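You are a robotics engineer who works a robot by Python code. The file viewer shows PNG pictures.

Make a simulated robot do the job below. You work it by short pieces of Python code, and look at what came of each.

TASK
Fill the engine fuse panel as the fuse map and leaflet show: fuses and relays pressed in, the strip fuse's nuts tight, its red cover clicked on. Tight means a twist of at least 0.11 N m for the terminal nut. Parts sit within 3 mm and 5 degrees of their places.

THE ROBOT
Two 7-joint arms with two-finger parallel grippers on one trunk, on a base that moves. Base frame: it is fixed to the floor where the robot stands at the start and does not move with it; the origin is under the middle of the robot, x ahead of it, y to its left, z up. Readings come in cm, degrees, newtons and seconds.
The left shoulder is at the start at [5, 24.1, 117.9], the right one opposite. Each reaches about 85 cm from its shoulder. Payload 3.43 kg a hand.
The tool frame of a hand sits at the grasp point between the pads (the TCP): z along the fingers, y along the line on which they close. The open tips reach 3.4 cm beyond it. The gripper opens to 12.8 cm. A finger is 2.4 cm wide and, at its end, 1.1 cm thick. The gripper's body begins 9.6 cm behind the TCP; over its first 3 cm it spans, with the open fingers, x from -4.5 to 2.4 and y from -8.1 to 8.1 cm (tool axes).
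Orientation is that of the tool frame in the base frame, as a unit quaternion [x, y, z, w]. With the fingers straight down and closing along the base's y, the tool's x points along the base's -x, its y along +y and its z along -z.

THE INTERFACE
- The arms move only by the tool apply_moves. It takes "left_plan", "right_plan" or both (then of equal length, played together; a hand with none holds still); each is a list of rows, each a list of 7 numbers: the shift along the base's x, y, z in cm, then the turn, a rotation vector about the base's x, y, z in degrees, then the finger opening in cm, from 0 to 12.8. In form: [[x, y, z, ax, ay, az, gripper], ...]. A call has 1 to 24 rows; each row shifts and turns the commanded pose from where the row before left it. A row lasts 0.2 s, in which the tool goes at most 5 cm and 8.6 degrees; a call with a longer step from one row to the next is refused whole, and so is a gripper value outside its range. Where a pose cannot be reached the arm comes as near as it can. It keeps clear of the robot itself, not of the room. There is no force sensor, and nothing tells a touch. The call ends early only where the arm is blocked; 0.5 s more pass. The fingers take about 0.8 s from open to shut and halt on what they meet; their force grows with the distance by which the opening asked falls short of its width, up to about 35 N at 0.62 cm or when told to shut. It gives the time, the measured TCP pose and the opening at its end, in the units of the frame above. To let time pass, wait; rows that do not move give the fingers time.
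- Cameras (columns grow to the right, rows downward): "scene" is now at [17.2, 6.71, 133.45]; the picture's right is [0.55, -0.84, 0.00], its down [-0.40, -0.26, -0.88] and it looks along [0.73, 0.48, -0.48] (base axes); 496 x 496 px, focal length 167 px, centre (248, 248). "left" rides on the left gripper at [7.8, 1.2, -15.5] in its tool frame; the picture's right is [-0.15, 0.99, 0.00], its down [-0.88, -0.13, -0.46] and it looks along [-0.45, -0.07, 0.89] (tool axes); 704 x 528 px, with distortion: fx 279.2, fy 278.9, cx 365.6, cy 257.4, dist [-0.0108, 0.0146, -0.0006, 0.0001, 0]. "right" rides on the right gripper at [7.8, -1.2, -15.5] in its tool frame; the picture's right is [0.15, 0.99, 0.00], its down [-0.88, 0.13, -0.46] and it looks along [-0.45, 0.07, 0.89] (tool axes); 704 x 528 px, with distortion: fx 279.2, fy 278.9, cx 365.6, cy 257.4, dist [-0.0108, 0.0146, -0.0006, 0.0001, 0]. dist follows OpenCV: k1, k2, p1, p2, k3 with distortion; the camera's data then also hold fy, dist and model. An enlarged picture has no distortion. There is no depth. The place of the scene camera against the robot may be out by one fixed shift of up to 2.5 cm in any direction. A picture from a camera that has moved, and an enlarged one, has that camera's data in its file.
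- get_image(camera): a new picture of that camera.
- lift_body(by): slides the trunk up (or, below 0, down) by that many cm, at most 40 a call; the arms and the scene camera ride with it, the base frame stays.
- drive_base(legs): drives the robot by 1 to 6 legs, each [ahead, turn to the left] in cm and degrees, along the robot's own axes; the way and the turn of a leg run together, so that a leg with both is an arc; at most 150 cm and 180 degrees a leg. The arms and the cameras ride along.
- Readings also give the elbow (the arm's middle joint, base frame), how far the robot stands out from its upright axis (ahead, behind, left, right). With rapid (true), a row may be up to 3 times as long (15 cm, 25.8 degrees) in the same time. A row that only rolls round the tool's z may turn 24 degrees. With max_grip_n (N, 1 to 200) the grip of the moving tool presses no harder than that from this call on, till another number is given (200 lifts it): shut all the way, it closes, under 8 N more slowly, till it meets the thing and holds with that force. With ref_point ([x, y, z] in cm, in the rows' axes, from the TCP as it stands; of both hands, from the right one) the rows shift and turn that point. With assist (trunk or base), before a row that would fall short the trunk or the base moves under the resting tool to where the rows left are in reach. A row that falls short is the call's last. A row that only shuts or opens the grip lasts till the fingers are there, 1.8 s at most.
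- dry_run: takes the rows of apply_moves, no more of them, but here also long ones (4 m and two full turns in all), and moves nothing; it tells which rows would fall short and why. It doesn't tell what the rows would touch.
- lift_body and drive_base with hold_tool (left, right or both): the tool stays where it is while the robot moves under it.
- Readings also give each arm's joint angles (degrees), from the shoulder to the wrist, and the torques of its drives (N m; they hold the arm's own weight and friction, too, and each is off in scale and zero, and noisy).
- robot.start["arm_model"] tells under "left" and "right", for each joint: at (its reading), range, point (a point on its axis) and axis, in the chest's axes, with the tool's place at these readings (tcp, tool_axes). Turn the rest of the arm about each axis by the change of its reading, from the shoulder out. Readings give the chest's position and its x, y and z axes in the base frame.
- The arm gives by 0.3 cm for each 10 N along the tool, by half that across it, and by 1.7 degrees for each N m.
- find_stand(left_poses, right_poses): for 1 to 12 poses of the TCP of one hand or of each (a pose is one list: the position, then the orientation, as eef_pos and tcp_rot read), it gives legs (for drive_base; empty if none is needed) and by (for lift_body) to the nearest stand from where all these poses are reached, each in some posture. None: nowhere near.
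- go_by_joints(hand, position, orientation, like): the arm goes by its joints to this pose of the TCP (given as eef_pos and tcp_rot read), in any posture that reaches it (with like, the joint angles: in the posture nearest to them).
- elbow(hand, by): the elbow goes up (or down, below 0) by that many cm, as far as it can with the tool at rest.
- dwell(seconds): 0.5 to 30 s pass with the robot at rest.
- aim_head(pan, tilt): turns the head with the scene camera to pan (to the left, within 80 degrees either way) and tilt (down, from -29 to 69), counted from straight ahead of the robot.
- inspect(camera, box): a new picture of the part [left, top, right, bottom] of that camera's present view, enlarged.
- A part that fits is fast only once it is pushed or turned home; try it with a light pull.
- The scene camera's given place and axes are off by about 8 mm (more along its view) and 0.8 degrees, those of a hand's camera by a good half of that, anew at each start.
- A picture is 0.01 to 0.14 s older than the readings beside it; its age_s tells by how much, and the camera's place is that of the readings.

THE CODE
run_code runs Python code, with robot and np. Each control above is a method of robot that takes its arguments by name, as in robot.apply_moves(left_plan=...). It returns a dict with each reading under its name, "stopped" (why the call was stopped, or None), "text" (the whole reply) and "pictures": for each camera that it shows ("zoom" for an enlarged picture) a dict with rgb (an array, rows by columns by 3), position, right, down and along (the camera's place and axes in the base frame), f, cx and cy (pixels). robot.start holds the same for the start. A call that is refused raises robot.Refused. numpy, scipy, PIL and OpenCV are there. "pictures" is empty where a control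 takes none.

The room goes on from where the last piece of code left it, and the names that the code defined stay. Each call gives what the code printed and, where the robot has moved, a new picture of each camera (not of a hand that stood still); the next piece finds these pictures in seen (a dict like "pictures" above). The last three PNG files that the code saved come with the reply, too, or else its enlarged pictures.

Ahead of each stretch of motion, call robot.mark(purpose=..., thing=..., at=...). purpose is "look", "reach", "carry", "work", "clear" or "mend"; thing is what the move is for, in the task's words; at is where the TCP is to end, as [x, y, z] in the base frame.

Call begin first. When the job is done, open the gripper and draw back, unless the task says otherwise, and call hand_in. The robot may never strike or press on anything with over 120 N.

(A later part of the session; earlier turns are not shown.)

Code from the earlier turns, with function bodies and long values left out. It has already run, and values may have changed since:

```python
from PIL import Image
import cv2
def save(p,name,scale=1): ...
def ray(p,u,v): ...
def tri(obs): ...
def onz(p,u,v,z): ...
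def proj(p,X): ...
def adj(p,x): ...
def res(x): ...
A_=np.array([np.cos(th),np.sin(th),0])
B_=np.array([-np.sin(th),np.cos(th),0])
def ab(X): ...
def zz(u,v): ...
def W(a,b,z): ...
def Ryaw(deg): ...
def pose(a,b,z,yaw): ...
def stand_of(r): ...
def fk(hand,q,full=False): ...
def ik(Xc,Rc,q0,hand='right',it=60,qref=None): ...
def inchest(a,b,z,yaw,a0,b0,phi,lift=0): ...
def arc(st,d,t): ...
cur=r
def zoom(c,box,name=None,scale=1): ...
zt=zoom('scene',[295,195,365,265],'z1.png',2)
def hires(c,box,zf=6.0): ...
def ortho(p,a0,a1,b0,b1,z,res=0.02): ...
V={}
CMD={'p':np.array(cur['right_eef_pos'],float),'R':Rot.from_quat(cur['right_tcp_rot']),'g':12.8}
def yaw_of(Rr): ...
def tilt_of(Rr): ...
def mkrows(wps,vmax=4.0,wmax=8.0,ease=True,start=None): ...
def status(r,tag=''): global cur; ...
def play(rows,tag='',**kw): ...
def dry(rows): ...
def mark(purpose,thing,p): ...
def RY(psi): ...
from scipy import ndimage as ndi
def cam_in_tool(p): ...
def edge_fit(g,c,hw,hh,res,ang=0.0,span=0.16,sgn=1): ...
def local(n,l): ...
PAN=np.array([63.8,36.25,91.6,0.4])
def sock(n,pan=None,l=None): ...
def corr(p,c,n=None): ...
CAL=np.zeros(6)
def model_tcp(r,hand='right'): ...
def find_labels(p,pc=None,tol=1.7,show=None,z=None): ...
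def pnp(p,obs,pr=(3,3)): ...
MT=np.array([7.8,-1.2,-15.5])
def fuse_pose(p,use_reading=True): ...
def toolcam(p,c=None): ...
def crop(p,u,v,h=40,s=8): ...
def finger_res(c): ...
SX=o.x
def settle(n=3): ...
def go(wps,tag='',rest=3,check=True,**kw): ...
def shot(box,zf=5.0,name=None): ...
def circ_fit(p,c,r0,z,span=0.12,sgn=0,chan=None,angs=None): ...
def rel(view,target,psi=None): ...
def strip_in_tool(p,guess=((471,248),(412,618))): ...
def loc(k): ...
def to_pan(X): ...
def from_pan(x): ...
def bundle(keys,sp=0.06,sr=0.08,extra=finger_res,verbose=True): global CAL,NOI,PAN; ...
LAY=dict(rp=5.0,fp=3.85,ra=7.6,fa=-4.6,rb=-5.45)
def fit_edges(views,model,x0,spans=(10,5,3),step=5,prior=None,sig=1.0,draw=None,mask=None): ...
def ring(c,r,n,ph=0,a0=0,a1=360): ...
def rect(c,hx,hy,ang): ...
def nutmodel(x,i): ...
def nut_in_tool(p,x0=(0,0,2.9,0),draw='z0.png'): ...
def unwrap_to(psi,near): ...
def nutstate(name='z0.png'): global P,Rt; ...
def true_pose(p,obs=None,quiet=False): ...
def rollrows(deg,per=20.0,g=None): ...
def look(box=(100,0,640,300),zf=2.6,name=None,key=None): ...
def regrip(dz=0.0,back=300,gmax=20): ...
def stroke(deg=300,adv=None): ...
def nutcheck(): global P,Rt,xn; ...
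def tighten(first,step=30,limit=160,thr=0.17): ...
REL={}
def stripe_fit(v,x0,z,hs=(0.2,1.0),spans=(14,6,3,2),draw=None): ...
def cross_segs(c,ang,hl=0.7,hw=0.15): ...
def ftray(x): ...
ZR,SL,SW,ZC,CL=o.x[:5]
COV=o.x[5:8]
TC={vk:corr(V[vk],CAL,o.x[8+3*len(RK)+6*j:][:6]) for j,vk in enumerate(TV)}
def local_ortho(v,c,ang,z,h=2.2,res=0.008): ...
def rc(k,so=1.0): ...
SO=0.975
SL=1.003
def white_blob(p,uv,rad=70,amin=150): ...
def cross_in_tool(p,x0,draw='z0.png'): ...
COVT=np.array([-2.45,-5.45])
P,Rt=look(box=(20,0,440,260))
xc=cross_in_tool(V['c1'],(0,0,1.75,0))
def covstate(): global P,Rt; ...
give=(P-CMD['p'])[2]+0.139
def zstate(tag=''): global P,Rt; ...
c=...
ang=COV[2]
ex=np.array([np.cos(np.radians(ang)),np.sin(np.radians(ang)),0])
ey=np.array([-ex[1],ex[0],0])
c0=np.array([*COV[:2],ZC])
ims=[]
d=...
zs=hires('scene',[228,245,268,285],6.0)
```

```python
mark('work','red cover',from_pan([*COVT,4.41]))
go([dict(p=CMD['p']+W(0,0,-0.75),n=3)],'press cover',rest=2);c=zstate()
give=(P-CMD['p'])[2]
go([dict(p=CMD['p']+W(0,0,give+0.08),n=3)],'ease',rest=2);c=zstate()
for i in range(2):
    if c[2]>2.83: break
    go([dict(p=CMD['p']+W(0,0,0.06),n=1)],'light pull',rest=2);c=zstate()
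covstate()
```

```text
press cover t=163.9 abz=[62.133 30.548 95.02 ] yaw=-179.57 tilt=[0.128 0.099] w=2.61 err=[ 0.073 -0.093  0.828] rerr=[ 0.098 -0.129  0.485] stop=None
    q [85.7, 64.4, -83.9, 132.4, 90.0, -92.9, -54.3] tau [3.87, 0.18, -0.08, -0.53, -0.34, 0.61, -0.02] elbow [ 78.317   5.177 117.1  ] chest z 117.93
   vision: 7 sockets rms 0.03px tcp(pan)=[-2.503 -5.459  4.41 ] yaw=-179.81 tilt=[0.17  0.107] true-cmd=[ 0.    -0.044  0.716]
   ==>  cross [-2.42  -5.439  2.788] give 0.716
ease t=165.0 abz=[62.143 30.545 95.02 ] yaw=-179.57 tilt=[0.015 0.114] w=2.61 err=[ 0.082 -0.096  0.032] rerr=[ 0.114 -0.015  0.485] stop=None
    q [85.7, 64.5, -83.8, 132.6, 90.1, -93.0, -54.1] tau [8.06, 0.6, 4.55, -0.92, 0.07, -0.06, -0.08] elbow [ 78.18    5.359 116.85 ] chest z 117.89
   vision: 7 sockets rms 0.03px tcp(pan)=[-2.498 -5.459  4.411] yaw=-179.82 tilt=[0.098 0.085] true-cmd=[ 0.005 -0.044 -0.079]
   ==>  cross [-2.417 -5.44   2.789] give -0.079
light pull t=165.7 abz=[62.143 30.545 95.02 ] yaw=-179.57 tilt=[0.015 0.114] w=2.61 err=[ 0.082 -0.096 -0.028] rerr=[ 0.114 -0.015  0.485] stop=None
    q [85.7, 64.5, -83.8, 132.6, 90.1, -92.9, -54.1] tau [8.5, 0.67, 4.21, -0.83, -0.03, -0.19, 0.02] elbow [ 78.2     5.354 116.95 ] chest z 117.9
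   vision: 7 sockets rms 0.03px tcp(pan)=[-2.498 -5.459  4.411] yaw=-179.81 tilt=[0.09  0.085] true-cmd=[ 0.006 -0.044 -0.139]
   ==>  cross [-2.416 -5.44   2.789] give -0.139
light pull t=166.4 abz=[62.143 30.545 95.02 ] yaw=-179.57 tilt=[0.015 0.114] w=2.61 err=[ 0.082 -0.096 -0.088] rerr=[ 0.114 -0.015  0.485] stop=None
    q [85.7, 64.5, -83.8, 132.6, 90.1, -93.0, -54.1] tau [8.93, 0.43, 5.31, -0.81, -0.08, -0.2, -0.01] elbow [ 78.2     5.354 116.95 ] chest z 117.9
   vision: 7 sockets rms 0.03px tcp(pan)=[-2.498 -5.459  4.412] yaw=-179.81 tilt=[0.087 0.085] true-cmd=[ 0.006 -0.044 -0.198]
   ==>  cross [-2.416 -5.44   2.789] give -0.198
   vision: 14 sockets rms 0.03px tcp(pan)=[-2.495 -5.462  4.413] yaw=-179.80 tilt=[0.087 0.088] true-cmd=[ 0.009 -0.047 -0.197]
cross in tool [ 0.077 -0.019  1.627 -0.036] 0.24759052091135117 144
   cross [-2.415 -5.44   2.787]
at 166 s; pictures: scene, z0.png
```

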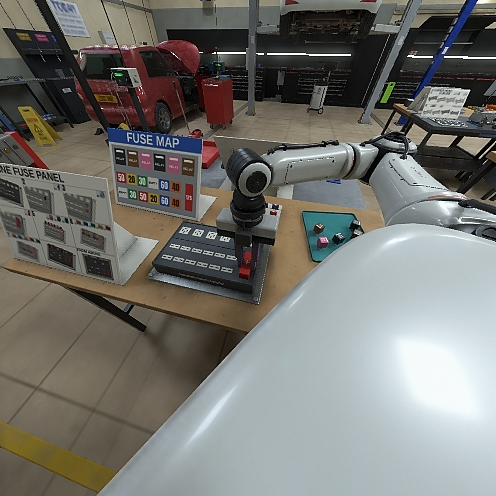

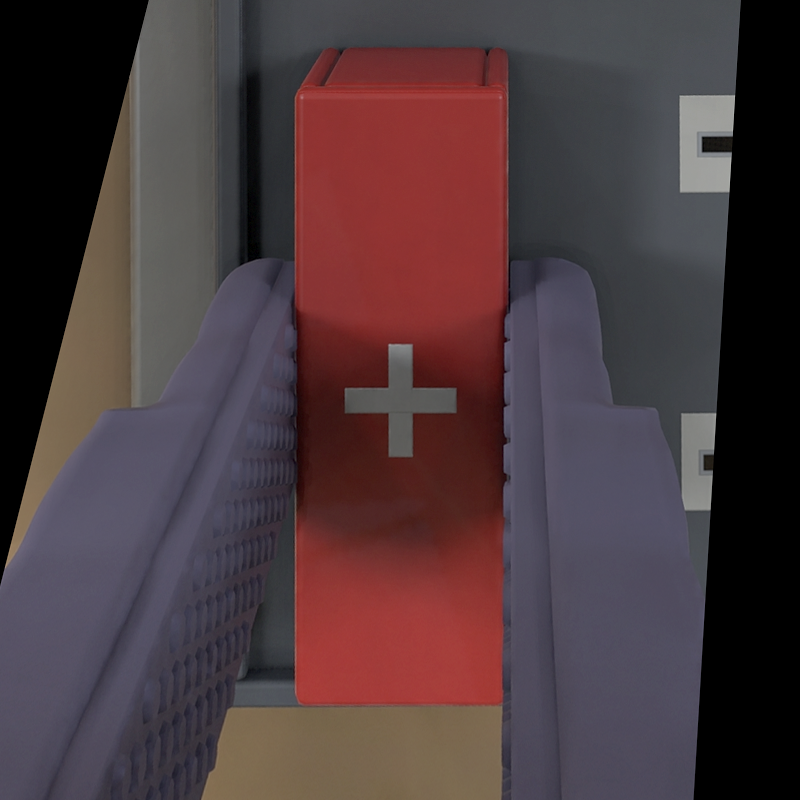

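```python
# relay body height from its side face
v=TC['n2b'];k='brn2';ang=REL[k][2];c0=np.array([*rc(k,SO),ZR])
for da in(0,90,180,270):
    ey=np.array([np.cos(np.radians(ang+da)),np.sin(np.radians(ang+da)),0]);ex=np.array([-ey[1],ey[0],0]);d=v['position']-(c0+1.4*ey)
    if d@ey<3: continue
    t=np.arange(-0.8,0.8,0.01);h=np.arange(-1.5,-3.8,-0.01);G=c0+1.4*ey+t[None,:,None]*ex+h[:,None,None]*np.array([0,0,1.])
    uv=proj(v,G.reshape(-1,3)).reshape(len(h),len(t),2).astype(np.float32);im=cv2.remap(v['rgb'],uv[...,0],uv[...,1],cv2.INTER_CUBIC)
    s=(im[...,0].astype(float)-im[...,1]).mean(1);print('relay bottom edge',h[np.gradient(ndi.gaussian_filter1d(s,2)).argmin()])
def tdir(Rr,al): return Rr.apply([np.cos(np.radians(al)),np.sin(np.radians(al)),0])
def wyaw(v): return np.degrees(np.arctan2(v@B_,v@A_))
def wrap(a): return (a+180)%360-180
def relay_in_tool(p,c0,al0,draw='z0.png'):
    """returns centre of the top (tool frame) and the tool angle toward the stripe"""
    tc=toolcam(p);s0=np.array(c0,float)+SO*np.array([np.cos(np.radians(al0)),np.sin(np.radians(al0)),0])
    O=local_ortho(tc,s0,al0,s0[2],h=1.6,res=0.02)[...,1].astype(np.float32)
    T_=np.zeros((34,116),np.float32);T_[8:26,8:108]=1
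    M=cv2.matchTemplate(O,T_,cv2.TM_CCOEFF_NORMED);r_,c_=np.unravel_index(M.argmax(),M.shape)
    ex=np.array([np.cos(np.radians(al0)),np.sin(np.radians(al0)),0]);ey=np.array([-ex[1],ex[0],0])
    s0=s0+ex*(1.6-(r_+16.5)*0.02)+ey*(1.6-(c_+57.5)*0.02)
    x,e,n=fit_edges([tc],lambda x,i:rect(x[:3],0.178,SL,x[3]),[*s0,al0],spans=(6,3,2),step=2,draw=draw)
    c=x[:3]-SO*np.array([np.cos(np.radians(x[3])),np.sin(np.radians(x[3])),0])
    print('   relay in tool',c,'angle',round(x[3],2),'match',round(float(M.max()),2),'res',round(e,2));assert M.max()>0.7
    return c,x[3]
def leave(what,up=3.2,g=3.9,down=0.05):
    pr=CMD['p'].copy();mark('clear',what,pr+[0,0,up])
    play(mkrows([dict(p=pr-[0,0,down],g=g,n=1),dict(n=1),dict(p=pr+[0,0,up],v=1.7)]),'release')
def to_relay(k,psi_place,via,near):
    global AL0
    c=np.array([*rc(k,SO),ZR]);psi=REL[k][2]-15.2+psi_place;D=unwrap_to(psi,near)
    mark('reach','relay',c+[0,0,1.75]);hov=c+[0,0,4.5];dirv=(via-hov)*[1,1,0];dirv/=np.linalg.norm(dirv)
    go([dict(p=via,dyaw=D*0.45,v=3.8,g=3.9),dict(p=hov+dirv*1.8+[0,0,2.2],dyaw=D*0.47,v=3.8),dict(p=hov,dyaw=D*0.08,v=1.5)],'hover '+k,rest=3)
    t=CMD['R'].inv().apply([np.cos(np.radians(REL[k][2])),np.sin(np.radians(REL[k][2])),0]);AL0=np.degrees(np.arctan2(t[1],t[0]))
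    p=shot([318,185,432,275],6.0);return relay_in_tool(p,(0,0,4.45),AL0)
leave('red cover')
V['cv']=shot([20,0,440,300],3.0);P,Rt=true_pose(V['cv']);x=cross_in_tool(V['cv'],(0.1,0,4.8,0),draw=None);print('cover after release',to_pan(P+Rt.apply(x[:3])))
cr,al=to_relay('blk2',90,W(74,16,98.5),-55)
```

```text
relay bottom edge -2.660000000000001
relay bottom edge -2.660000000000001
release t=168.0 abz=[61.986 30.464 98.24 ] yaw=-179.57 tilt=[0.015 0.114] w=3.9 err=[-0.075 -0.178 -0.068] rerr=[ 0.114 -0.015  0.485] stop=None
    q [89.2, 64.1, -80.3, 132.2, 95.7, -96.8, -53.7] tau [9.31, -0.62, 4.59, -1.36, 0.02, -0.18, -0.05] elbow [ 78.23    5.429 117.91 ] chest z 117.9
   vision: 16 sockets rms 0.04px tcp(pan)=[-2.568 -5.544  7.617] yaw=-179.80 tilt=[0.082 0.17 ] true-cmd=[-0.064 -0.129 -0.193]
cross in tool [ 0.192 -0.095  4.678  0.039] 0.015413309543055156 60
cover after release [-2.37  -5.435  2.94 ]
hover blk2 t=171.1 abz=[84.652  1.643 93.81 ] yaw=126.26 tilt=[-0.159 -0.03 ] w=3.9 err=[ 0.113 -0.016 -0.034] rerr=[-0.029  0.159  0.592] stop=None
    q [88.7, 120.3, -89.8, 111.2, 90.4, -89.0, -76.9] tau [-0.47, 0.77, 5.44, -0.42, -0.1, -0.1, -0.06] elbow [ 63.654 -19.844 118.13 ] chest z 117.55
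   relay in tool [-0.047  0.002  4.372] angle -89.49 match 0.97 res 0.0
at 171 s; pictures: scene, right, z0.png
```

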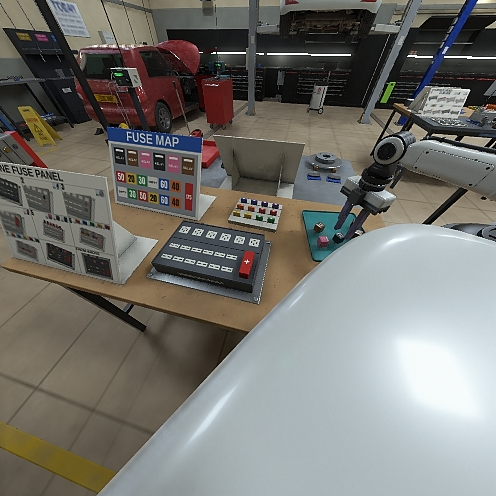

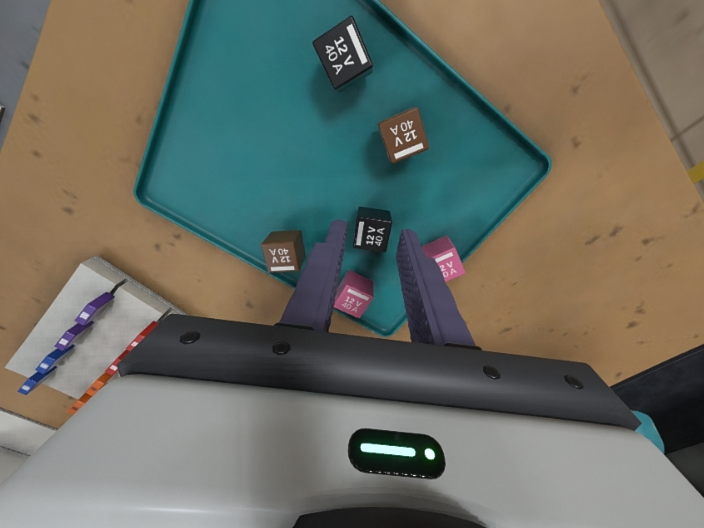

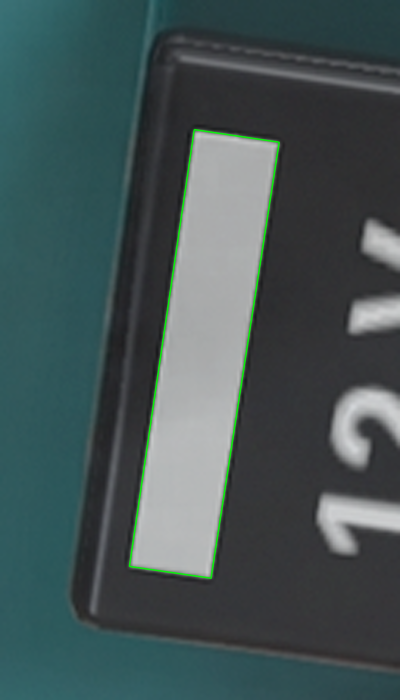

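```python
HB=2.78;HR=3.98
def grip_relay(cr,al,zt_=1.75):
    dy=-wrap(al-90*round(al/90))
    go([dict(p=CMD['p']+CMD['R'].apply([cr[0],cr[1],cr[2]-zt_]),dyaw=float(dy),n=3)],'at relay',rest=1)
    play([[0,0,0,0,0,0,0.0]],'close',max_grip_n=30)
    assert 2.6<cur['right_width']<2.9
def carry_relay(s,psi_place,near,hz=0.7):
    global P,Rt,cr,al
    T_=sock(s);hov=T_+[0,0,1.7+HR+hz]+W(0,0.05,0.1)
    mark('carry','relay',T_+[0,0,1.75+HB]);D=unwrap_to(psi_place+PAN[3]-0.35,near)
    p1=CMD['p']+[0,0,5.5];zc=PAN[2]+1.75+HR+2.85+1.6
    pre=hov*[1,1,0]+[0,0,zc]+W(0.3,-0.6,0);mid=(p1+pre)/2;mid[2]=zc+0.5
    go([dict(p=p1,v=2.0),dict(p=mid,dyaw=D*0.5,v=3.8),dict(p=pre,dyaw=D*0.5,v=3.8),dict(p=hov,v=1.5)],'over '+s,rest=4)
    P,Rt=look(box=(100,0,640,330));p=shot([318,185,432,295],6.0);cr,al=relay_in_tool(p,(0,0,1.7),90*round(al/90));relstate(s)
def relstate(s):
    e=to_pan(P+Rt.apply(cr+[0,0,HR]))-np.array([*local(s,LAY),0]);ey_=wrap(wyaw(tdir(Rt,al))-PAN[3])
    print(f'   ==> {s} pins off',e,'top z',round(to_pan(P+Rt.apply(cr))[2],3),'yaw',round(ey_,2),'give',round((P-CMD['p'])[2],3));return e,ey_
grip_relay(cr,al);carry_relay('r1',90,-36)
Image.fromarray(V.setdefault('r1h',shot([290,150,460,300],5.0))['rgb']).save('z1.png')
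```

```text
at relay t=172.2 abz=[84.613  1.653 91.1  ] yaw=125.65 tilt=[-0.16  -0.029] w=3.9 err=[ 0.104 -0.042 -0.122] rerr=[-0.028  0.16   0.485] stop=None
    q [87.7, 119.9, -94.0, 111.1, 89.0, -84.0, -76.3] tau [-0.09, 0.56, 5.04, -0.35, -0.12, -0.02, -0.02] elbow [ 63.622 -19.731 118.14 ] chest z 117.55
close t=173.4 abz=[84.616  1.663 91.07 ] yaw=125.65 tilt=[-0.16  -0.029] w=2.69 err=[ 0.107 -0.032 -0.152] rerr=[-0.028  0.16   0.485] stop=None
    q [87.7, 119.9, -94.0, 111.1, 89.0, -84.0, -76.2] tau [-0.3, 0.2, 5.36, -0.6, -0.03, -0.05, 0.02] elbow [ 63.815 -19.784 117.98 ] chest z 117.55
over r1 t=178.3 abz=[71.981 55.696 96.76 ] yaw=90.07 tilt=[0.021 0.161] w=2.69 err=[-0.099  0.006 -0.218] rerr=[ 0.161 -0.022  0.232] stop=None
    q [90.5, 24.2, -84.2, 59.3, 87.4, -95.2, 3.2] tau [16.64, 0.04, 4.61, 0.09, -0.07, -0.09, 0.03] elbow [ 71.622  25.846 118.01 ] chest z 117.25
over r1 t=178.8 abz=[71.995 55.671 96.76 ] yaw=90.07 tilt=[-0.07   0.091] w=2.69 err=[-0.085 -0.019 -0.218] rerr=[0.091 0.069 0.232] stop=None
    q [90.5, 24.2, -84.2, 59.3, 87.4, -95.2, 3.2] tau [16.94, -0.13, 4.63, -0.37, -0.02, -0.13, -0.02] elbow [ 71.622  25.846 118.01 ] chest z 117.25
   vision: 9 sockets rms 0.03px tcp(pan)=[ 7.53  19.559  6.395] yaw=89.87 tilt=[-0.09   0.178] true-cmd=[-0.07  -0.042 -0.085]
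   relay in tool [-0.038 -0.013  1.901] angle -90.02 match 0.86 res 0.25
   ==> r1 pins off [-0.066  0.065  0.514] top z 4.494 yaw -0.11 give -0.085
at 179 s; pictures: scene, right, z0.png, z1.png
```

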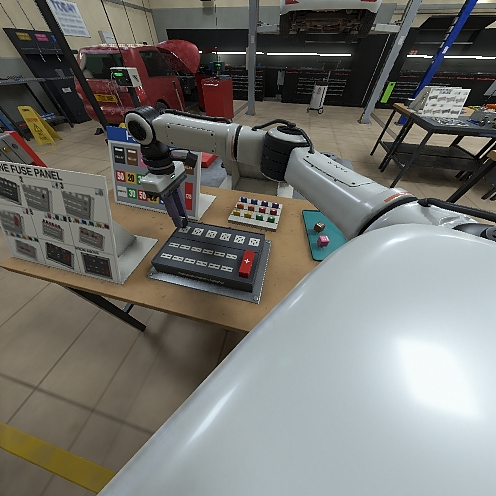

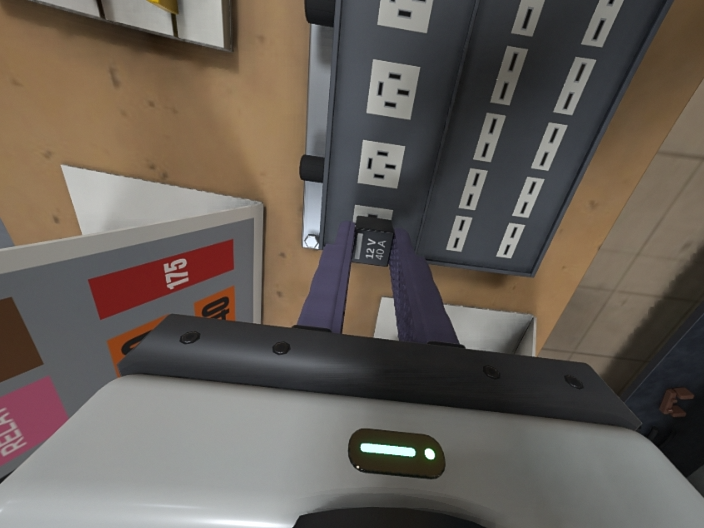

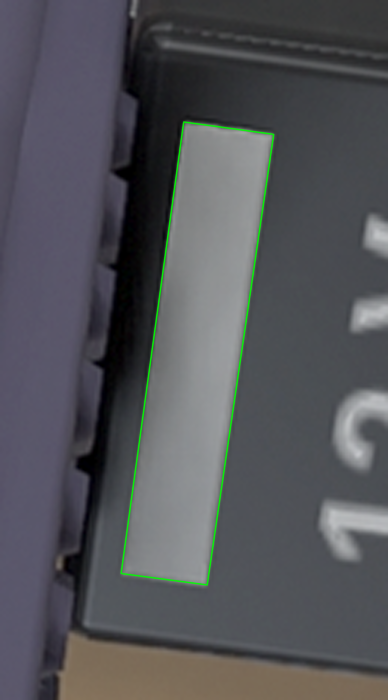

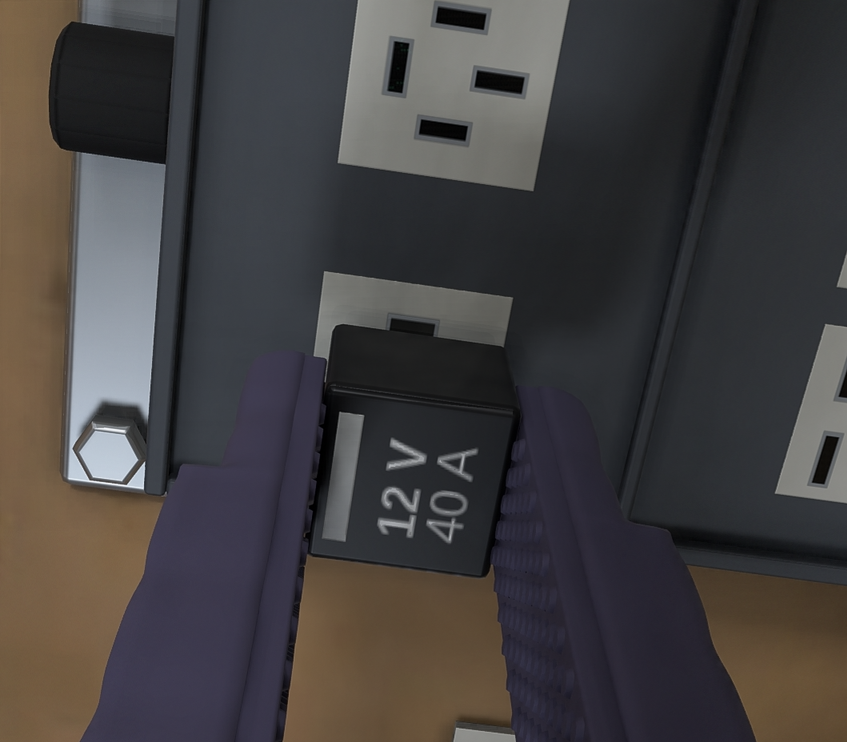

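```python
def slide(c,z):
    o=MT+CAL[:3];return o+(c-o)*(z-o[2])/(c[2]-o[2])
def relay_refine(c,al,z):
    s=c+SO*np.array([np.cos(np.radians(al)),np.sin(np.radians(al)),0]);return slide(s,z)-SO*np.array([np.cos(np.radians(al)),np.sin(np.radians(al)),0])
def pan_vec(e): return from_pan(np.array(e,float))-from_pan(np.zeros(3))
def qlook(box=(230,20,620,290)):
    global P,Rt
    P,Rt=look(box=box,zf=2.4)
cr=relay_refine(cr,al,1.82);e,ey_=relstate('r1');G0=(P-CMD['p'])[2]
lat=pan_vec([-e[0],-e[1],0])
go([dict(p=CMD['p']+lat+[0,0,-0.15],dyaw=-ey_,n=1),dict(p=CMD['p']+lat+[0,0,-(e[2]+0.6)],n=4)],'insert r1',rest=2);qlook();relstate('r1')
save(shot([290,150,460,300],4.0),'z0.png')
```

```text
==> r1 pins off [-0.064  0.027  0.595] top z 4.575 yaw -0.11 give -0.085
insert r1 t=180.3 abz=[71.909 55.508 95.87 ] yaw=90.07 tilt=[0.021 0.161] w=2.69 err=[-0.234 -0.155  0.087] rerr=[ 0.161 -0.021  0.117] stop=None
    q [89.5, 24.5, -84.3, 59.6, 86.8, -94.3, 3.2] tau [14.79, -0.01, 3.4, -0.41, 0.01, -0.14, 0.03] elbow [ 71.924  25.546 117.57 ] chest z 117.25
   vision: 9 sockets rms 0.05px tcp(pan)=[ 7.588 19.509  5.431] yaw=89.86 tilt=[-0.08   0.256] true-cmd=[-0.076 -0.064  0.146]
   ==> r1 pins off [-0.005 -0.014 -0.369] top z 3.611 yaw -0.12 give 0.146
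at 180 s; pictures: scene, right, z0.png
```

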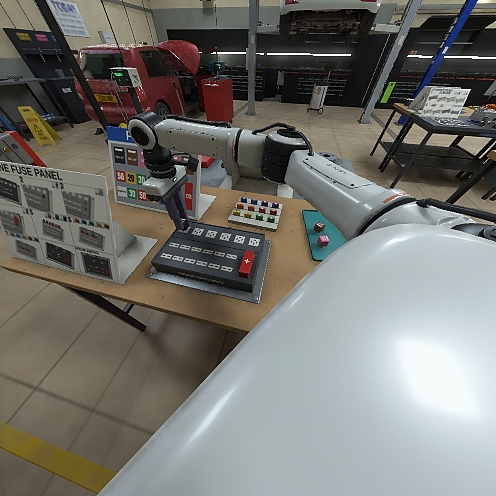

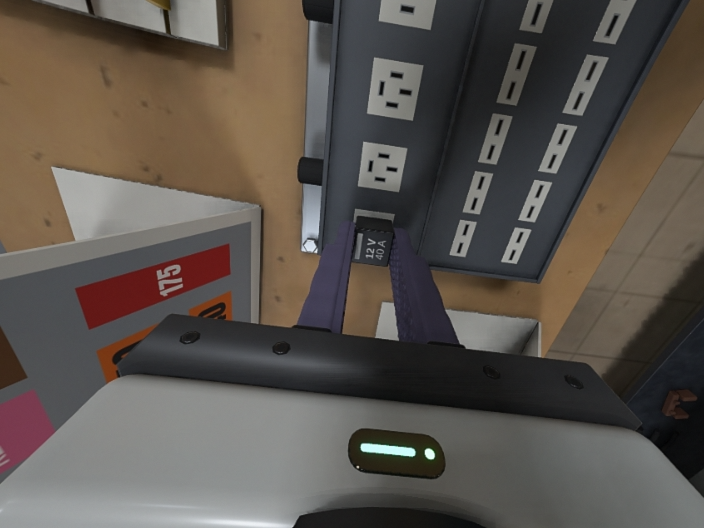

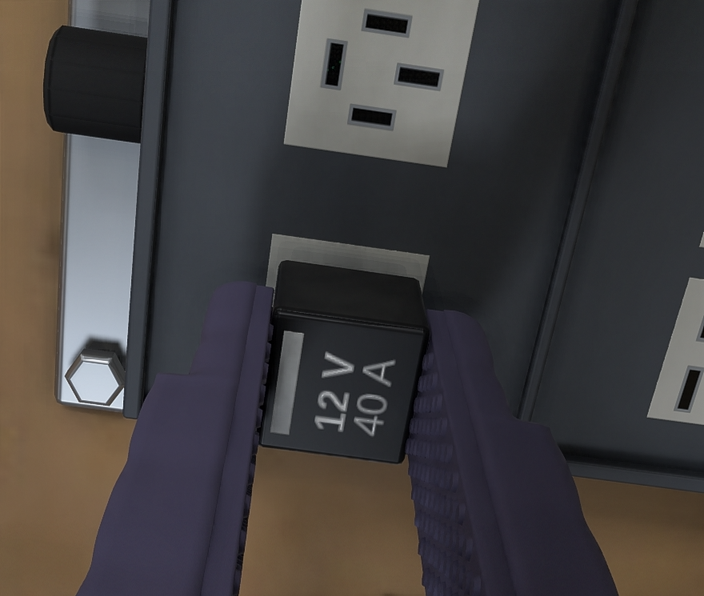

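```python
mark('work','relay',sock('r1')+[0,0,1.8+HB])
go([dict(p=CMD['p']+[0,0,-1.4],n=4)],'press r1',rest=2);qlook();relstate('r1')
p=shot([318,185,432,295],6.0);relay_in_tool(p,cr,al)
```

```text
press r1 t=181.6 abz=[72.037 55.598 95.19 ] yaw=89.91 tilt=[0.113 0.23 ] w=2.69 err=[-0.106 -0.066  0.807] rerr=[ 0.23  -0.113 -0.043] stop=None
    q [88.6, 24.4, -84.3, 59.5, 86.3, -93.6, 3.1] tau [9.59, -0.68, 1.05, -0.18, 0.03, 0.33, 0.03] elbow [ 71.643  25.54  116.47 ] chest z 117.31
   vision: 9 sockets rms 0.05px tcp(pan)=[ 7.58  19.507  4.649] yaw=89.85 tilt=[0.003 0.313] true-cmd=[-0.084 -0.066  0.764]
   ==> r1 pins off [-0.005 -0.011 -1.151] top z 2.829 yaw -0.13 give 0.764
   relay in tool [-0.037 -0.014  1.898] angle -90.02 match 0.87 res 0.24
at 182 s; pictures: scene, right, z0.png
```

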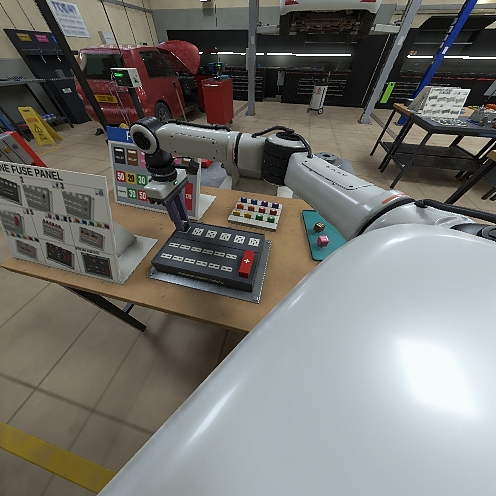

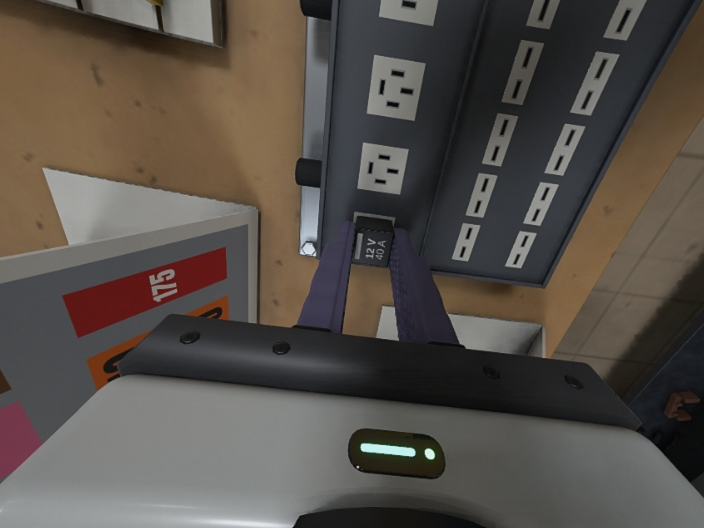

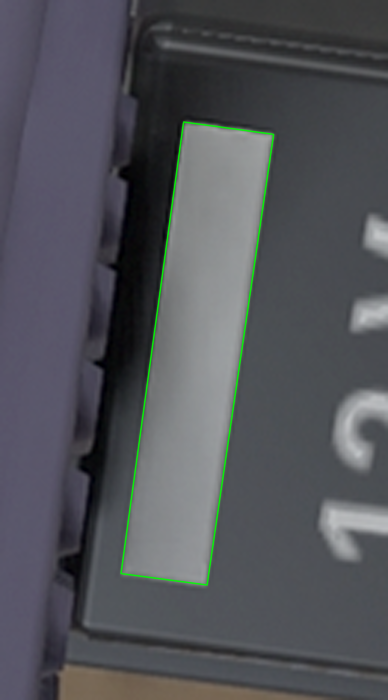

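```python
go([dict(p=CMD['p']+[0,0,-0.25],n=1)],'press r1',rest=2);qlook();relstate('r1')
give=(P-CMD['p'])[2]
go([dict(p=CMD['p']+[0,0,give-G0+0.08],n=3)],'light pull',rest=2);qlook();relstate('r1')
save(shot([290,150,460,300],4.0),'z0.png')
```

```text
press r1 t=182.3 abz=[72.035 55.588 95.19 ] yaw=89.91 tilt=[0.065 0.482] w=2.69 err=[-0.109 -0.075  1.057] rerr=[ 0.482 -0.064 -0.043] stop=None
    q [88.6, 24.4, -84.2, 59.4, 86.2, -93.5, 3.0] tau [7.46, -0.82, 0.13, -0.16, 0.06, 0.56, 0.01] elbow [ 71.599  25.686 117.03 ] chest z 117.32
   vision: 9 sockets rms 0.05px tcp(pan)=[ 7.579 19.502  4.647] yaw=89.85 tilt=[0.007 0.36 ] true-cmd=[-0.084 -0.071  1.011]
   ==> r1 pins off [-0.005 -0.011 -1.153] top z 2.827 yaw -0.13 give 1.011
light pull t=183.4 abz=[72.04  55.607 95.18 ] yaw=90.08 tilt=[0.043 0.321] w=2.69 err=[-0.104 -0.056 -0.13 ] rerr=[ 0.321 -0.043  0.117] stop=None
    q [88.6, 24.5, -84.0, 59.7, 86.2, -93.9, 3.2] tau [17.74, 0.36, 4.74, -0.57, -0.18, -0.15, 0.03] elbow [ 71.814  25.752 116.66 ] chest z 117.22
   vision: 9 sockets rms 0.05px tcp(pan)=[ 7.588 19.52   4.65 ] yaw=89.87 tilt=[-0.078  0.164] true-cmd=[-0.076 -0.053 -0.162]
   ==> r1 pins off [-0.005 -0.013 -1.15 ] top z 2.83 yaw -0.11 give -0.162
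at 183 s; pictures: scene, z0.png
```

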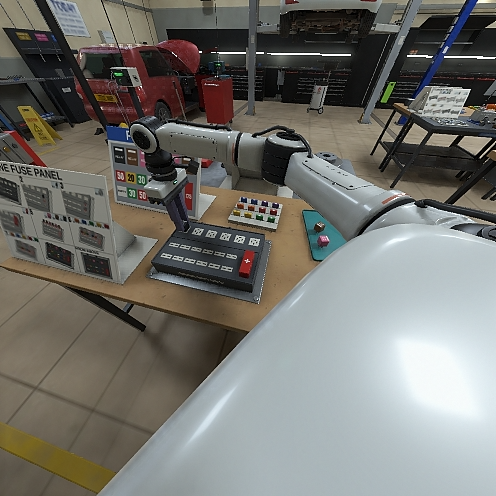

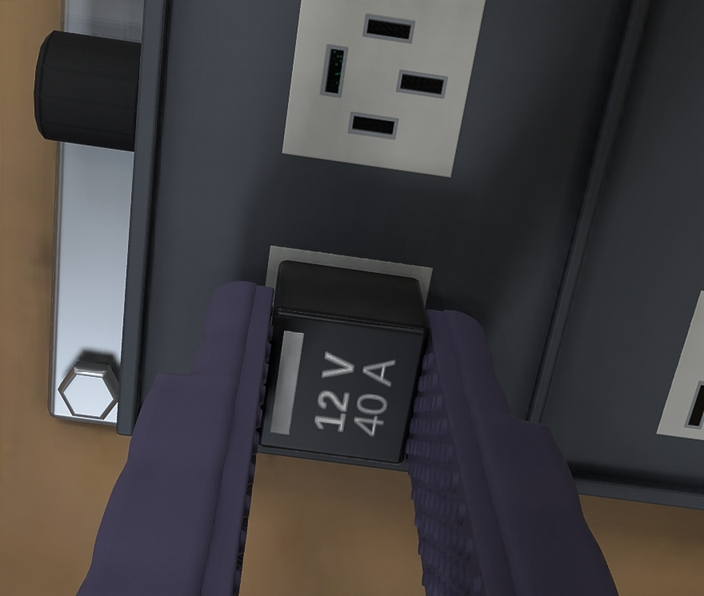

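```python
HB=2.80
def via_to(k):
    c=np.array([*rc(k,SO),0]);v=(CMD['p']+c)/2;v[2]=PAN[2]+2.85+3.4+2.2;return v
def pick_relay(k,psi_place,near):
    global cr,al,ZEXP
    cr,al=to_relay(k,psi_place,via_to(k),near)
    zread=cur['right_eef_pos'][2]-ZR;z=0.6*(cr[2]+0.06)+0.4*zread;cr=relay_refine(cr,al,z)
    grip_relay(cr,al);ZEXP=1.75
def insert_relay(s):
    global cr,G0
    cr=relay_refine(cr,al,0.6*(cr[2]-0.04)+0.4*ZEXP);e,ey_=relstate(s);G0=(P-CMD['p'])[2]
    assert abs(ey_)<2 and np.hypot(*e[:2])<0.4 and e[2]>0.3
    lat=pan_vec([-e[0],-e[1],0])
    go([dict(p=CMD['p']+lat+[0,0,-0.15],dyaw=-ey_,n=1),dict(p=CMD['p']+lat+[0,0,-(e[2]+0.6)],n=4)],'insert '+s,rest=1);qlook();e,_=relstate(s)
    assert e[2]<-0.2 and np.hypot(*e[:2])<0.15,'pins not in'
    mark('work','relay',sock(s)+[0,0,1.8+HB]);give=(P-CMD['p'])[2]-G0
    go([dict(p=CMD['p']+[0,0,-(e[2]+HR-HB)+give-0.8],n=4)],'press '+s,rest=2);qlook();e,_=relstate(s);z0=e[2]
    assert abs(e[2]+HR-HB)<0.15,'not home'
    give=(P-CMD['p'])[2]
    go([dict(p=CMD['p']+[0,0,give-G0+0.08],n=3)],'light pull',rest=2);qlook();e,_=relstate(s)
    save(shot([290,150,460,300],4.0),'z1.png')
    assert e[2]-z0<0.025,'came loose'
leave('relay',up=3.0,g=3.8)
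pick_relay('brn2',0,48);carry_relay('r2',0,-138)
```

```text
release t=185.5 abz=[72.004 55.627 98.31 ] yaw=90.07 tilt=[-0.048  0.252] w=3.78 err=[-0.14  -0.036  0.   ] rerr=[0.252 0.048 0.117] stop=None
    q [91.2, 24.0, -82.7, 58.8, 86.9, -97.1, 2.9] tau [16.96, -0.61, 4.45, -0.38, -0.08, -0.14, 0.02] elbow [ 71.666  25.626 117.77 ] chest z 117.24
hover brn2 t=189.4 abz=[88.512  8.449 93.77 ] yaw=138.09 tilt=[0. 0.] w=3.91 err=[-0.011  0.021 -0.074] rerr=[0.   0.   0.24] stop=None
    q [84.1, 106.1, -85.8, 102.4, 91.3, -88.2, -83.5] tau [3.04, 0.93, 5.49, -0.05, -0.08, -0.11, 0.02] elbow [ 69.487 -15.004 118.16 ] chest z 117.53
   relay in tool [-0.109 -0.14   4.536] angle -179.73 match 0.98 res 0.02
at relay t=190.4 abz=[88.347  8.721 91.02 ] yaw=138.09 tilt=[-0.055 -0.101] w=3.91 err=[-0.192  0.119 -0.046] rerr=[-0.1    0.055  0.509] stop=None
    q [81.9, 105.4, -89.2, 102.2, 90.6, -82.7, -83.0] tau [2.53, 2.02, 5.27, -0.63, -0.08, 0.0, -0.05] elbow [ 69.436 -14.772 118.37 ] chest z 117.53
close t=191.4 abz=[88.347  8.721 91.   ] yaw=138.09 tilt=[-0.055 -0.101] w=2.67 err=[-0.192  0.119 -0.066] rerr=[-0.1    0.055  0.509] stop=None
    q [81.9, 105.4, -89.3, 102.2, 90.6, -82.7, -83.0] tau [3.4, 1.89, 5.38, -0.61, -0.04, -0.09, -0.07] elbow [ 69.436 -14.772 118.37 ] chest z 117.53
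over r2 t=196.6 abz=[71.893 50.756 96.78 ] yaw=0.43 tilt=[-0.326  0.158] w=2.67 err=[-0.204  0.066 -0.198] rerr=[0.159 0.325 0.585] stop=None
    q [87.1, 34.6, -81.0, 75.6, 86.0, -96.1, 98.5] tau [15.65, 0.64, 5.3, 0.15, -0.03, 0.0, -0.03] elbow [ 74.706  20.376 117.19 ] chest z 118.25
over r2 t=197.5 abz=[71.895 50.725 96.81 ] yaw=0.43 tilt=[-0.311  0.271] w=2.67 err=[-0.202  0.034 -0.168] rerr=[0.273 0.31  0.585] stop=None
    q [87.1, 34.7, -81.0, 75.7, 86.1, -96.2, 98.5] tau [15.68, 0.26, 5.19, 0.0, 0.04, -0.13, -0.02] elbow [ 74.706  20.376 117.19 ] chest z 118.25
   vision: 14 sockets rms 0.04px tcp(pan)=[ 7.561 14.63   6.332] yaw=0.20 tilt=[-0.229  0.294] true-cmd=[-0.039  0.03  -0.148]
   relay in tool [ 0.052 -0.012  1.695] angle -179.86 match 0.96 res 0.01
   ==> r2 pins off [-0.113  0.097  0.658] top z 4.638 yaw 0.06 give -0.148
at 198 s; pictures: scene, right, z0.png
```

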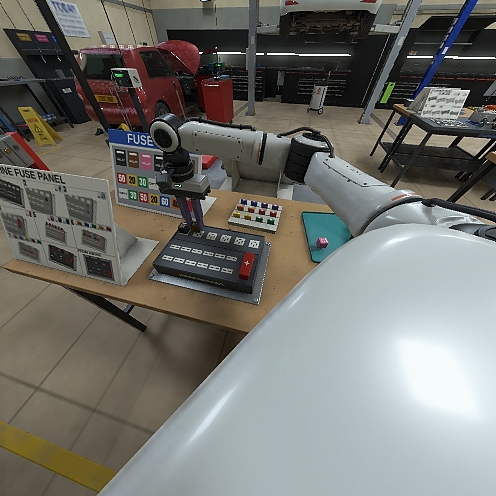

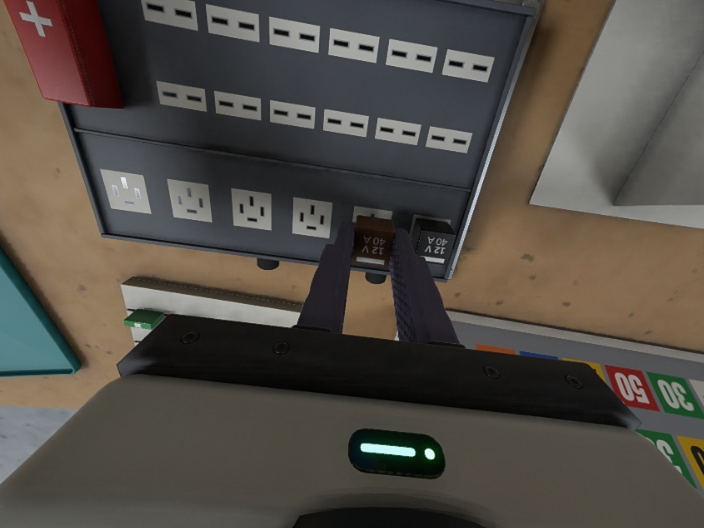

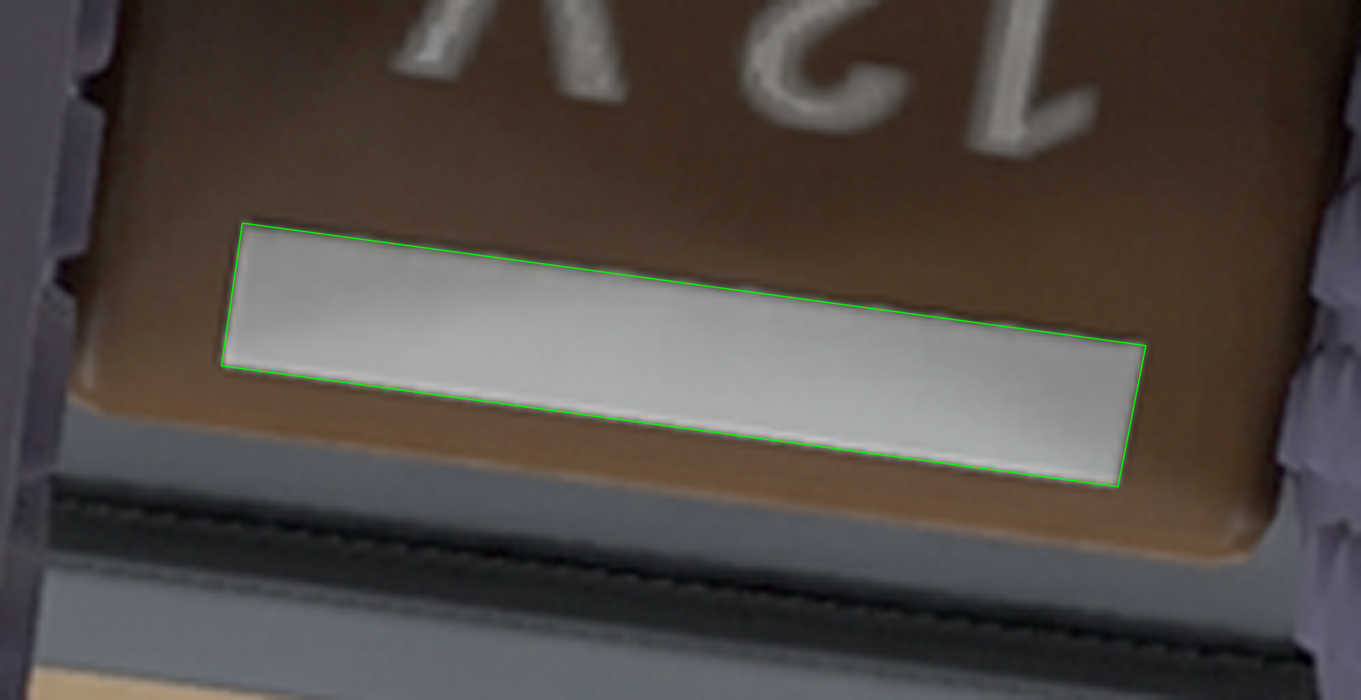

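```python
insert_relay('r2')
```

```text
==> r2 pins off [-0.114  0.097  0.66 ] top z 4.64 yaw 0.06 give -0.148
insert r2 t=198.9 abz=[72.144 50.574 95.78 ] yaw=-0.03 tilt=[-0.114  0.015] w=2.67 err=[-0.067 -0.02   0.062] rerr=[0.015 0.114 0.19 ] stop=None
    q [86.0, 34.5, -81.3, 75.3, 85.3, -95.4, 98.7] tau [13.48, 0.13, 4.01, -0.19, 0.07, -0.19, -0.09] elbow [ 74.633  20.758 116.81 ] chest z 118.26
   vision: 7 sockets rms 0.04px tcp(pan)=[ 7.676 14.563  5.283] yaw=-0.29 tilt=[-0.127 -0.011] true-cmd=[-0.039  0.06   0.062]
   ==> r2 pins off [ 0.01  0.   -0.39] top z 3.59 yaw -0.43 give 0.062
press r2 t=200.1 abz=[72.079 50.716 94.92 ] yaw=-0.03 tilt=[0.015 0.114] w=2.67 err=[-0.132  0.122  0.582] rerr=[ 0.114 -0.015  0.19 ] stop=None
    q [85.1, 34.7, -81.4, 75.5, 84.7, -94.5, 98.7] tau [9.25, -0.11, 1.4, -0.32, -0.03, 0.07, 0.0] elbow [ 75.001  20.814 116.29 ] chest z 118.24
   vision: 6 sockets rms 0.03px tcp(pan)=[ 7.661 14.552  4.489] yaw=-0.28 tilt=[0.042 0.149] true-cmd=[-0.054  0.048  0.648]
   ==> r2 pins off [ 0.012  0.004 -1.184] top z 2.796 yaw -0.43 give 0.648
light pull t=201.2 abz=[72.084 50.735 94.92 ] yaw=-0.14 tilt=[-0.015 -0.114] w=2.67 err=[-0.127  0.141 -0.294] rerr=[-0.114  0.015  0.076] stop=None
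    q [85.2, 34.6, -81.3, 75.5, 84.7, -94.8, 98.8] tau [16.35, 0.59, 5.7, 0.07, -0.14, -0.17, -0.02] elbow [ 74.897  20.811 116.28 ] chest z 118.18
   vision: 7 sockets rms 0.04px tcp(pan)=[ 7.668 14.568  4.481] yaw=-0.29 tilt=[-0.04  -0.049] true-cmd=[-0.047  0.064 -0.236]
   ==> r2 pins off [ 0.011  0.001 -1.192] top z 2.788 yaw -0.44 give -0.236
at 201 s; pictures: scene, right, z1.png
```

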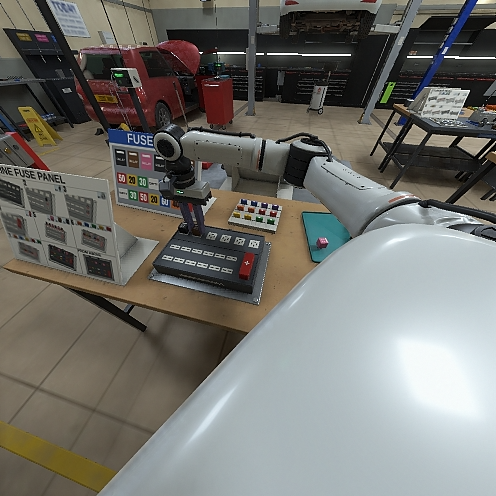

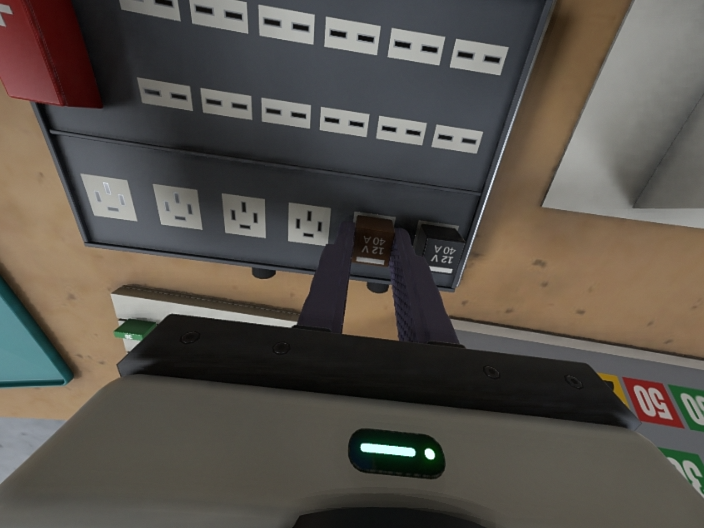

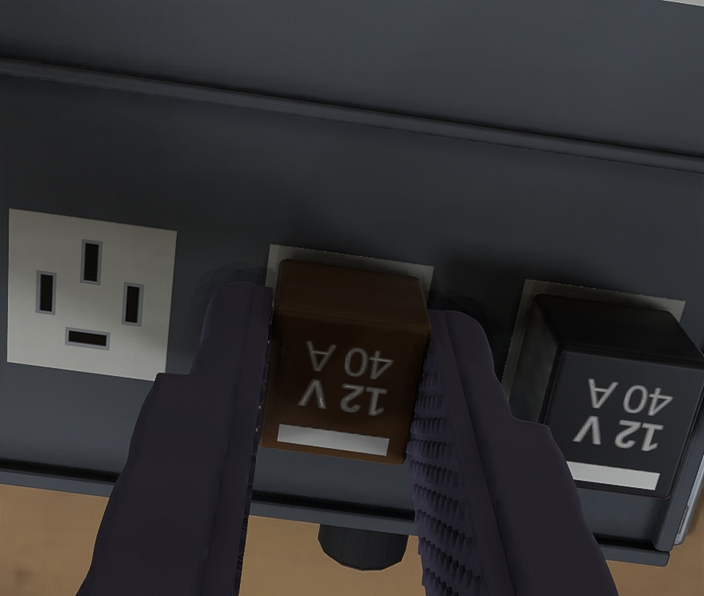

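```python
leave('relay',up=3.0,g=3.6)
pick_relay('pnk2',90,16);carry_relay('r3',90,74);insert_relay('r3')
```

```text
release t=202.9 abz=[72.142 50.72  98.02 ] yaw=-0.14 tilt=[-0.015 -0.114] w=3.59 err=[-0.069  0.125 -0.194] rerr=[-0.114  0.015  0.076] stop=None
    q [87.7, 34.3, -79.8, 75.3, 86.0, -98.2, 98.8] tau [15.87, 0.66, 5.26, 0.1, 0.04, -0.2, 0.04] elbow [ 74.841  21.178 117.78 ] chest z 118.19
hover pnk2 t=206.4 abz=[81.051  7.46  93.84 ] yaw=16.01 tilt=[-0.116  0.228] w=3.89 err=[-0.117  0.009 -0.004] rerr=[0.229 0.116 0.351] stop=None
    q [81.7, 115.5, -86.7, 119.8, 91.2, -84.5, 46.4] tau [0.73, 1.2, 5.19, -0.49, -0.1, -0.13, 0.04] elbow [ 65.572 -18.199 120.42 ] chest z 118.35
   relay in tool [-0.021  0.066  4.527] angle -89.44 match 0.9 res 0.25
at relay t=207.4 abz=[81.127  7.471 90.82 ] yaw=15.76 tilt=[-0.23   0.228] w=3.89 err=[-0.052 -0.053 -0.223] rerr=[0.229 0.229 0.661] stop=None
    q [79.7, 114.4, -91.1, 119.2, 88.9, -78.8, 47.5] tau [0.68, 1.78, 5.18, -0.23, -0.05, -0.03, -0.06] elbow [ 66.323 -18.03  120.21 ] chest z 118.35
close t=208.5 abz=[81.124  7.461 90.87 ] yaw=15.65 tilt=[-0.23   0.228] w=2.68 err=[-0.055 -0.062 -0.173] rerr=[0.229 0.229 0.55 ] stop=None
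    q [79.7, 114.5, -91.0, 119.2, 88.9, -78.9, 47.4] tau [0.64, 2.26, 5.41, -0.51, 0.07, -0.14, -0.03] elbow [ 66.323 -18.03  120.21 ] chest z 118.35
over r3 t=213.0 abz=[71.941 45.593 96.88 ] yaw=90.17 tilt=[ 0.161 -0.021] w=2.68 err=[-0.173 -0.097 -0.098] rerr=[-0.022 -0.161  0.323] stop=None
    q [83.4, 43.5, -76.8, 89.0, 84.9, -98.6, 12.6] tau [14.11, 0.99, 5.45, -0.05, 0.01, -0.15, 0.0] elbow [ 76.484  16.432 116.04 ] chest z 118.45
   vision: 9 sockets rms 0.03px tcp(pan)=[7.467 9.619 6.36 ] yaw=90.00 tilt=[ 0.098 -0.024] true-cmd=[-0.134  0.019 -0.12 ]
   relay in tool [-0.376  0.009  2.717] angle -89.95 match 0.72 res 0.03
   ==> r3 pins off [-0.131  0.443 -0.336] top z 3.644 yaw -0.05 give -0.12
   ==> r3 pins off [-0.122  0.256  0.074] top z 4.054 yaw -0.05 give -0.12
Traceback (most recent call last):
  File "code74", line 3, in <module>
    pick_relay('pnk2',90,16);carry_relay('r3',90,74);insert_relay('r3')
                                                     ~~~~~~~~~~~~^^^^^^
  File "code72", line 13, in insert_relay
    assert abs(ey_)<2 and np.hypot(*e[:2])<0.4 and e[2]>0.3
           ^^^^^^^^^^^^^^^^^^^^^^^^^^^^^^^^^^^^^^^^^^^^^^^^
AssertionError
at 213 s; pictures: scene, right, z0.png
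```

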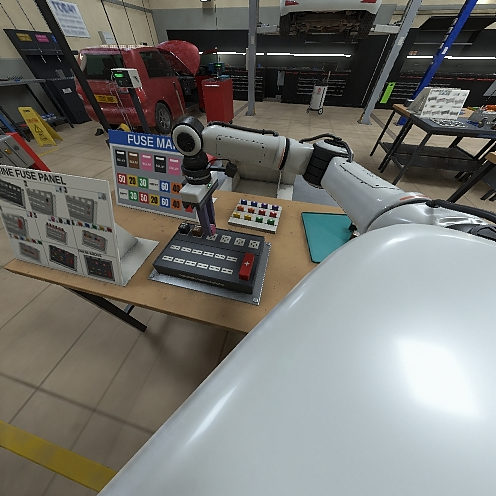

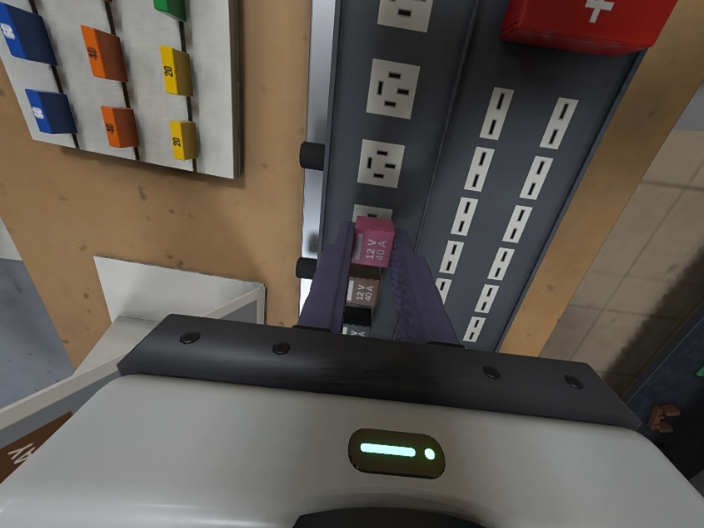

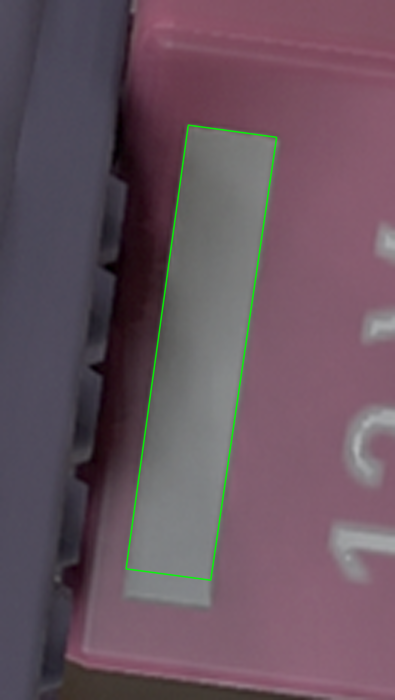

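```python
def relay_in_tool(p,c0,al0,draw='z0.png'):
    tc=toolcam(p);s0=np.array(c0,float)+SO*np.array([np.cos(np.radians(al0)),np.sin(np.radians(al0)),0])
    Oc=local_ortho(tc,s0,al0,s0[2],h=1.6,res=0.02).astype(np.float32)
    T_=np.zeros((34,116),np.float32);T_[8:26,8:108]=1
    Ms=[cv2.matchTemplate(O,T_,cv2.TM_CCOEFF_NORMED) for O in(Oc[...,1],Oc[...,1]/(Oc[...,0]+5))];M=max(Ms,key=lambda m:m.max());r_,c_=np.unravel_index(M.argmax(),M.shape)
    ex=np.array([np.cos(np.radians(al0)),np.sin(np.radians(al0)),0]);ey=np.array([-ex[1],ex[0],0])
    s0=s0+ex*(1.6-(r_+16.5)*0.02)+ey*(1.6-(c_+57.5)*0.02)
    md=lambda x,i:rect(x[:3],0.178,SL,x[3]);sols=[]
    for off in(0,-0.1,0.1):
        x,e,n=fit_edges([tc],md,[*(s0+ey*off),al0],spans=(6,3,2),step=2);sols.append((-n+30*abs(x[2]-c0[2]),x))
    x=min(sols,key=lambda s:s[0])[1];x,e,n=fit_edges([tc],md,x,spans=(2,),step=2,draw=draw)
    c=x[:3]-SO*np.array([np.cos(np.radians(x[3])),np.sin(np.radians(x[3])),0])
    print('   relay in tool',c,'angle',round(x[3],2),'match',round(float(M.max()),2),'res',round(e,2),n);assert M.max()>0.65 and abs(c[2]-c0[2])<0.4
    return c,x[3]
p=shot([318,185,432,295],6.0);cr,al=relay_in_tool(p,(0,0,1.7),-90);relstate('r3')
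```

```text
relay in tool [-0.376  0.009  2.717] angle -89.95 match 0.85 res 0.02 160
Traceback (most recent call last):
  File "code75", line 16, in <module>
    p=shot([318,185,432,295],6.0);cr,al=relay_in_tool(p,(0,0,1.7),-90);relstate('r3')
                                        ~~~~~~~~~~~~~^^^^^^^^^^^^^^^^^
  File "code75", line 14, in relay_in_tool
    print('   relay in tool',c,'angle',round(x[3],2),'match',round(float(M.max()),2),'res',round(e,2),n);assert M.max()>0.65 and abs(c[2]-c0[2])<0.4
                                                                                                                ^^^^^^^^^^^^^^^^^^^^^^^^^^^^^^^^^^^^
AssertionError
at 213 s; pictures: z0.png
```

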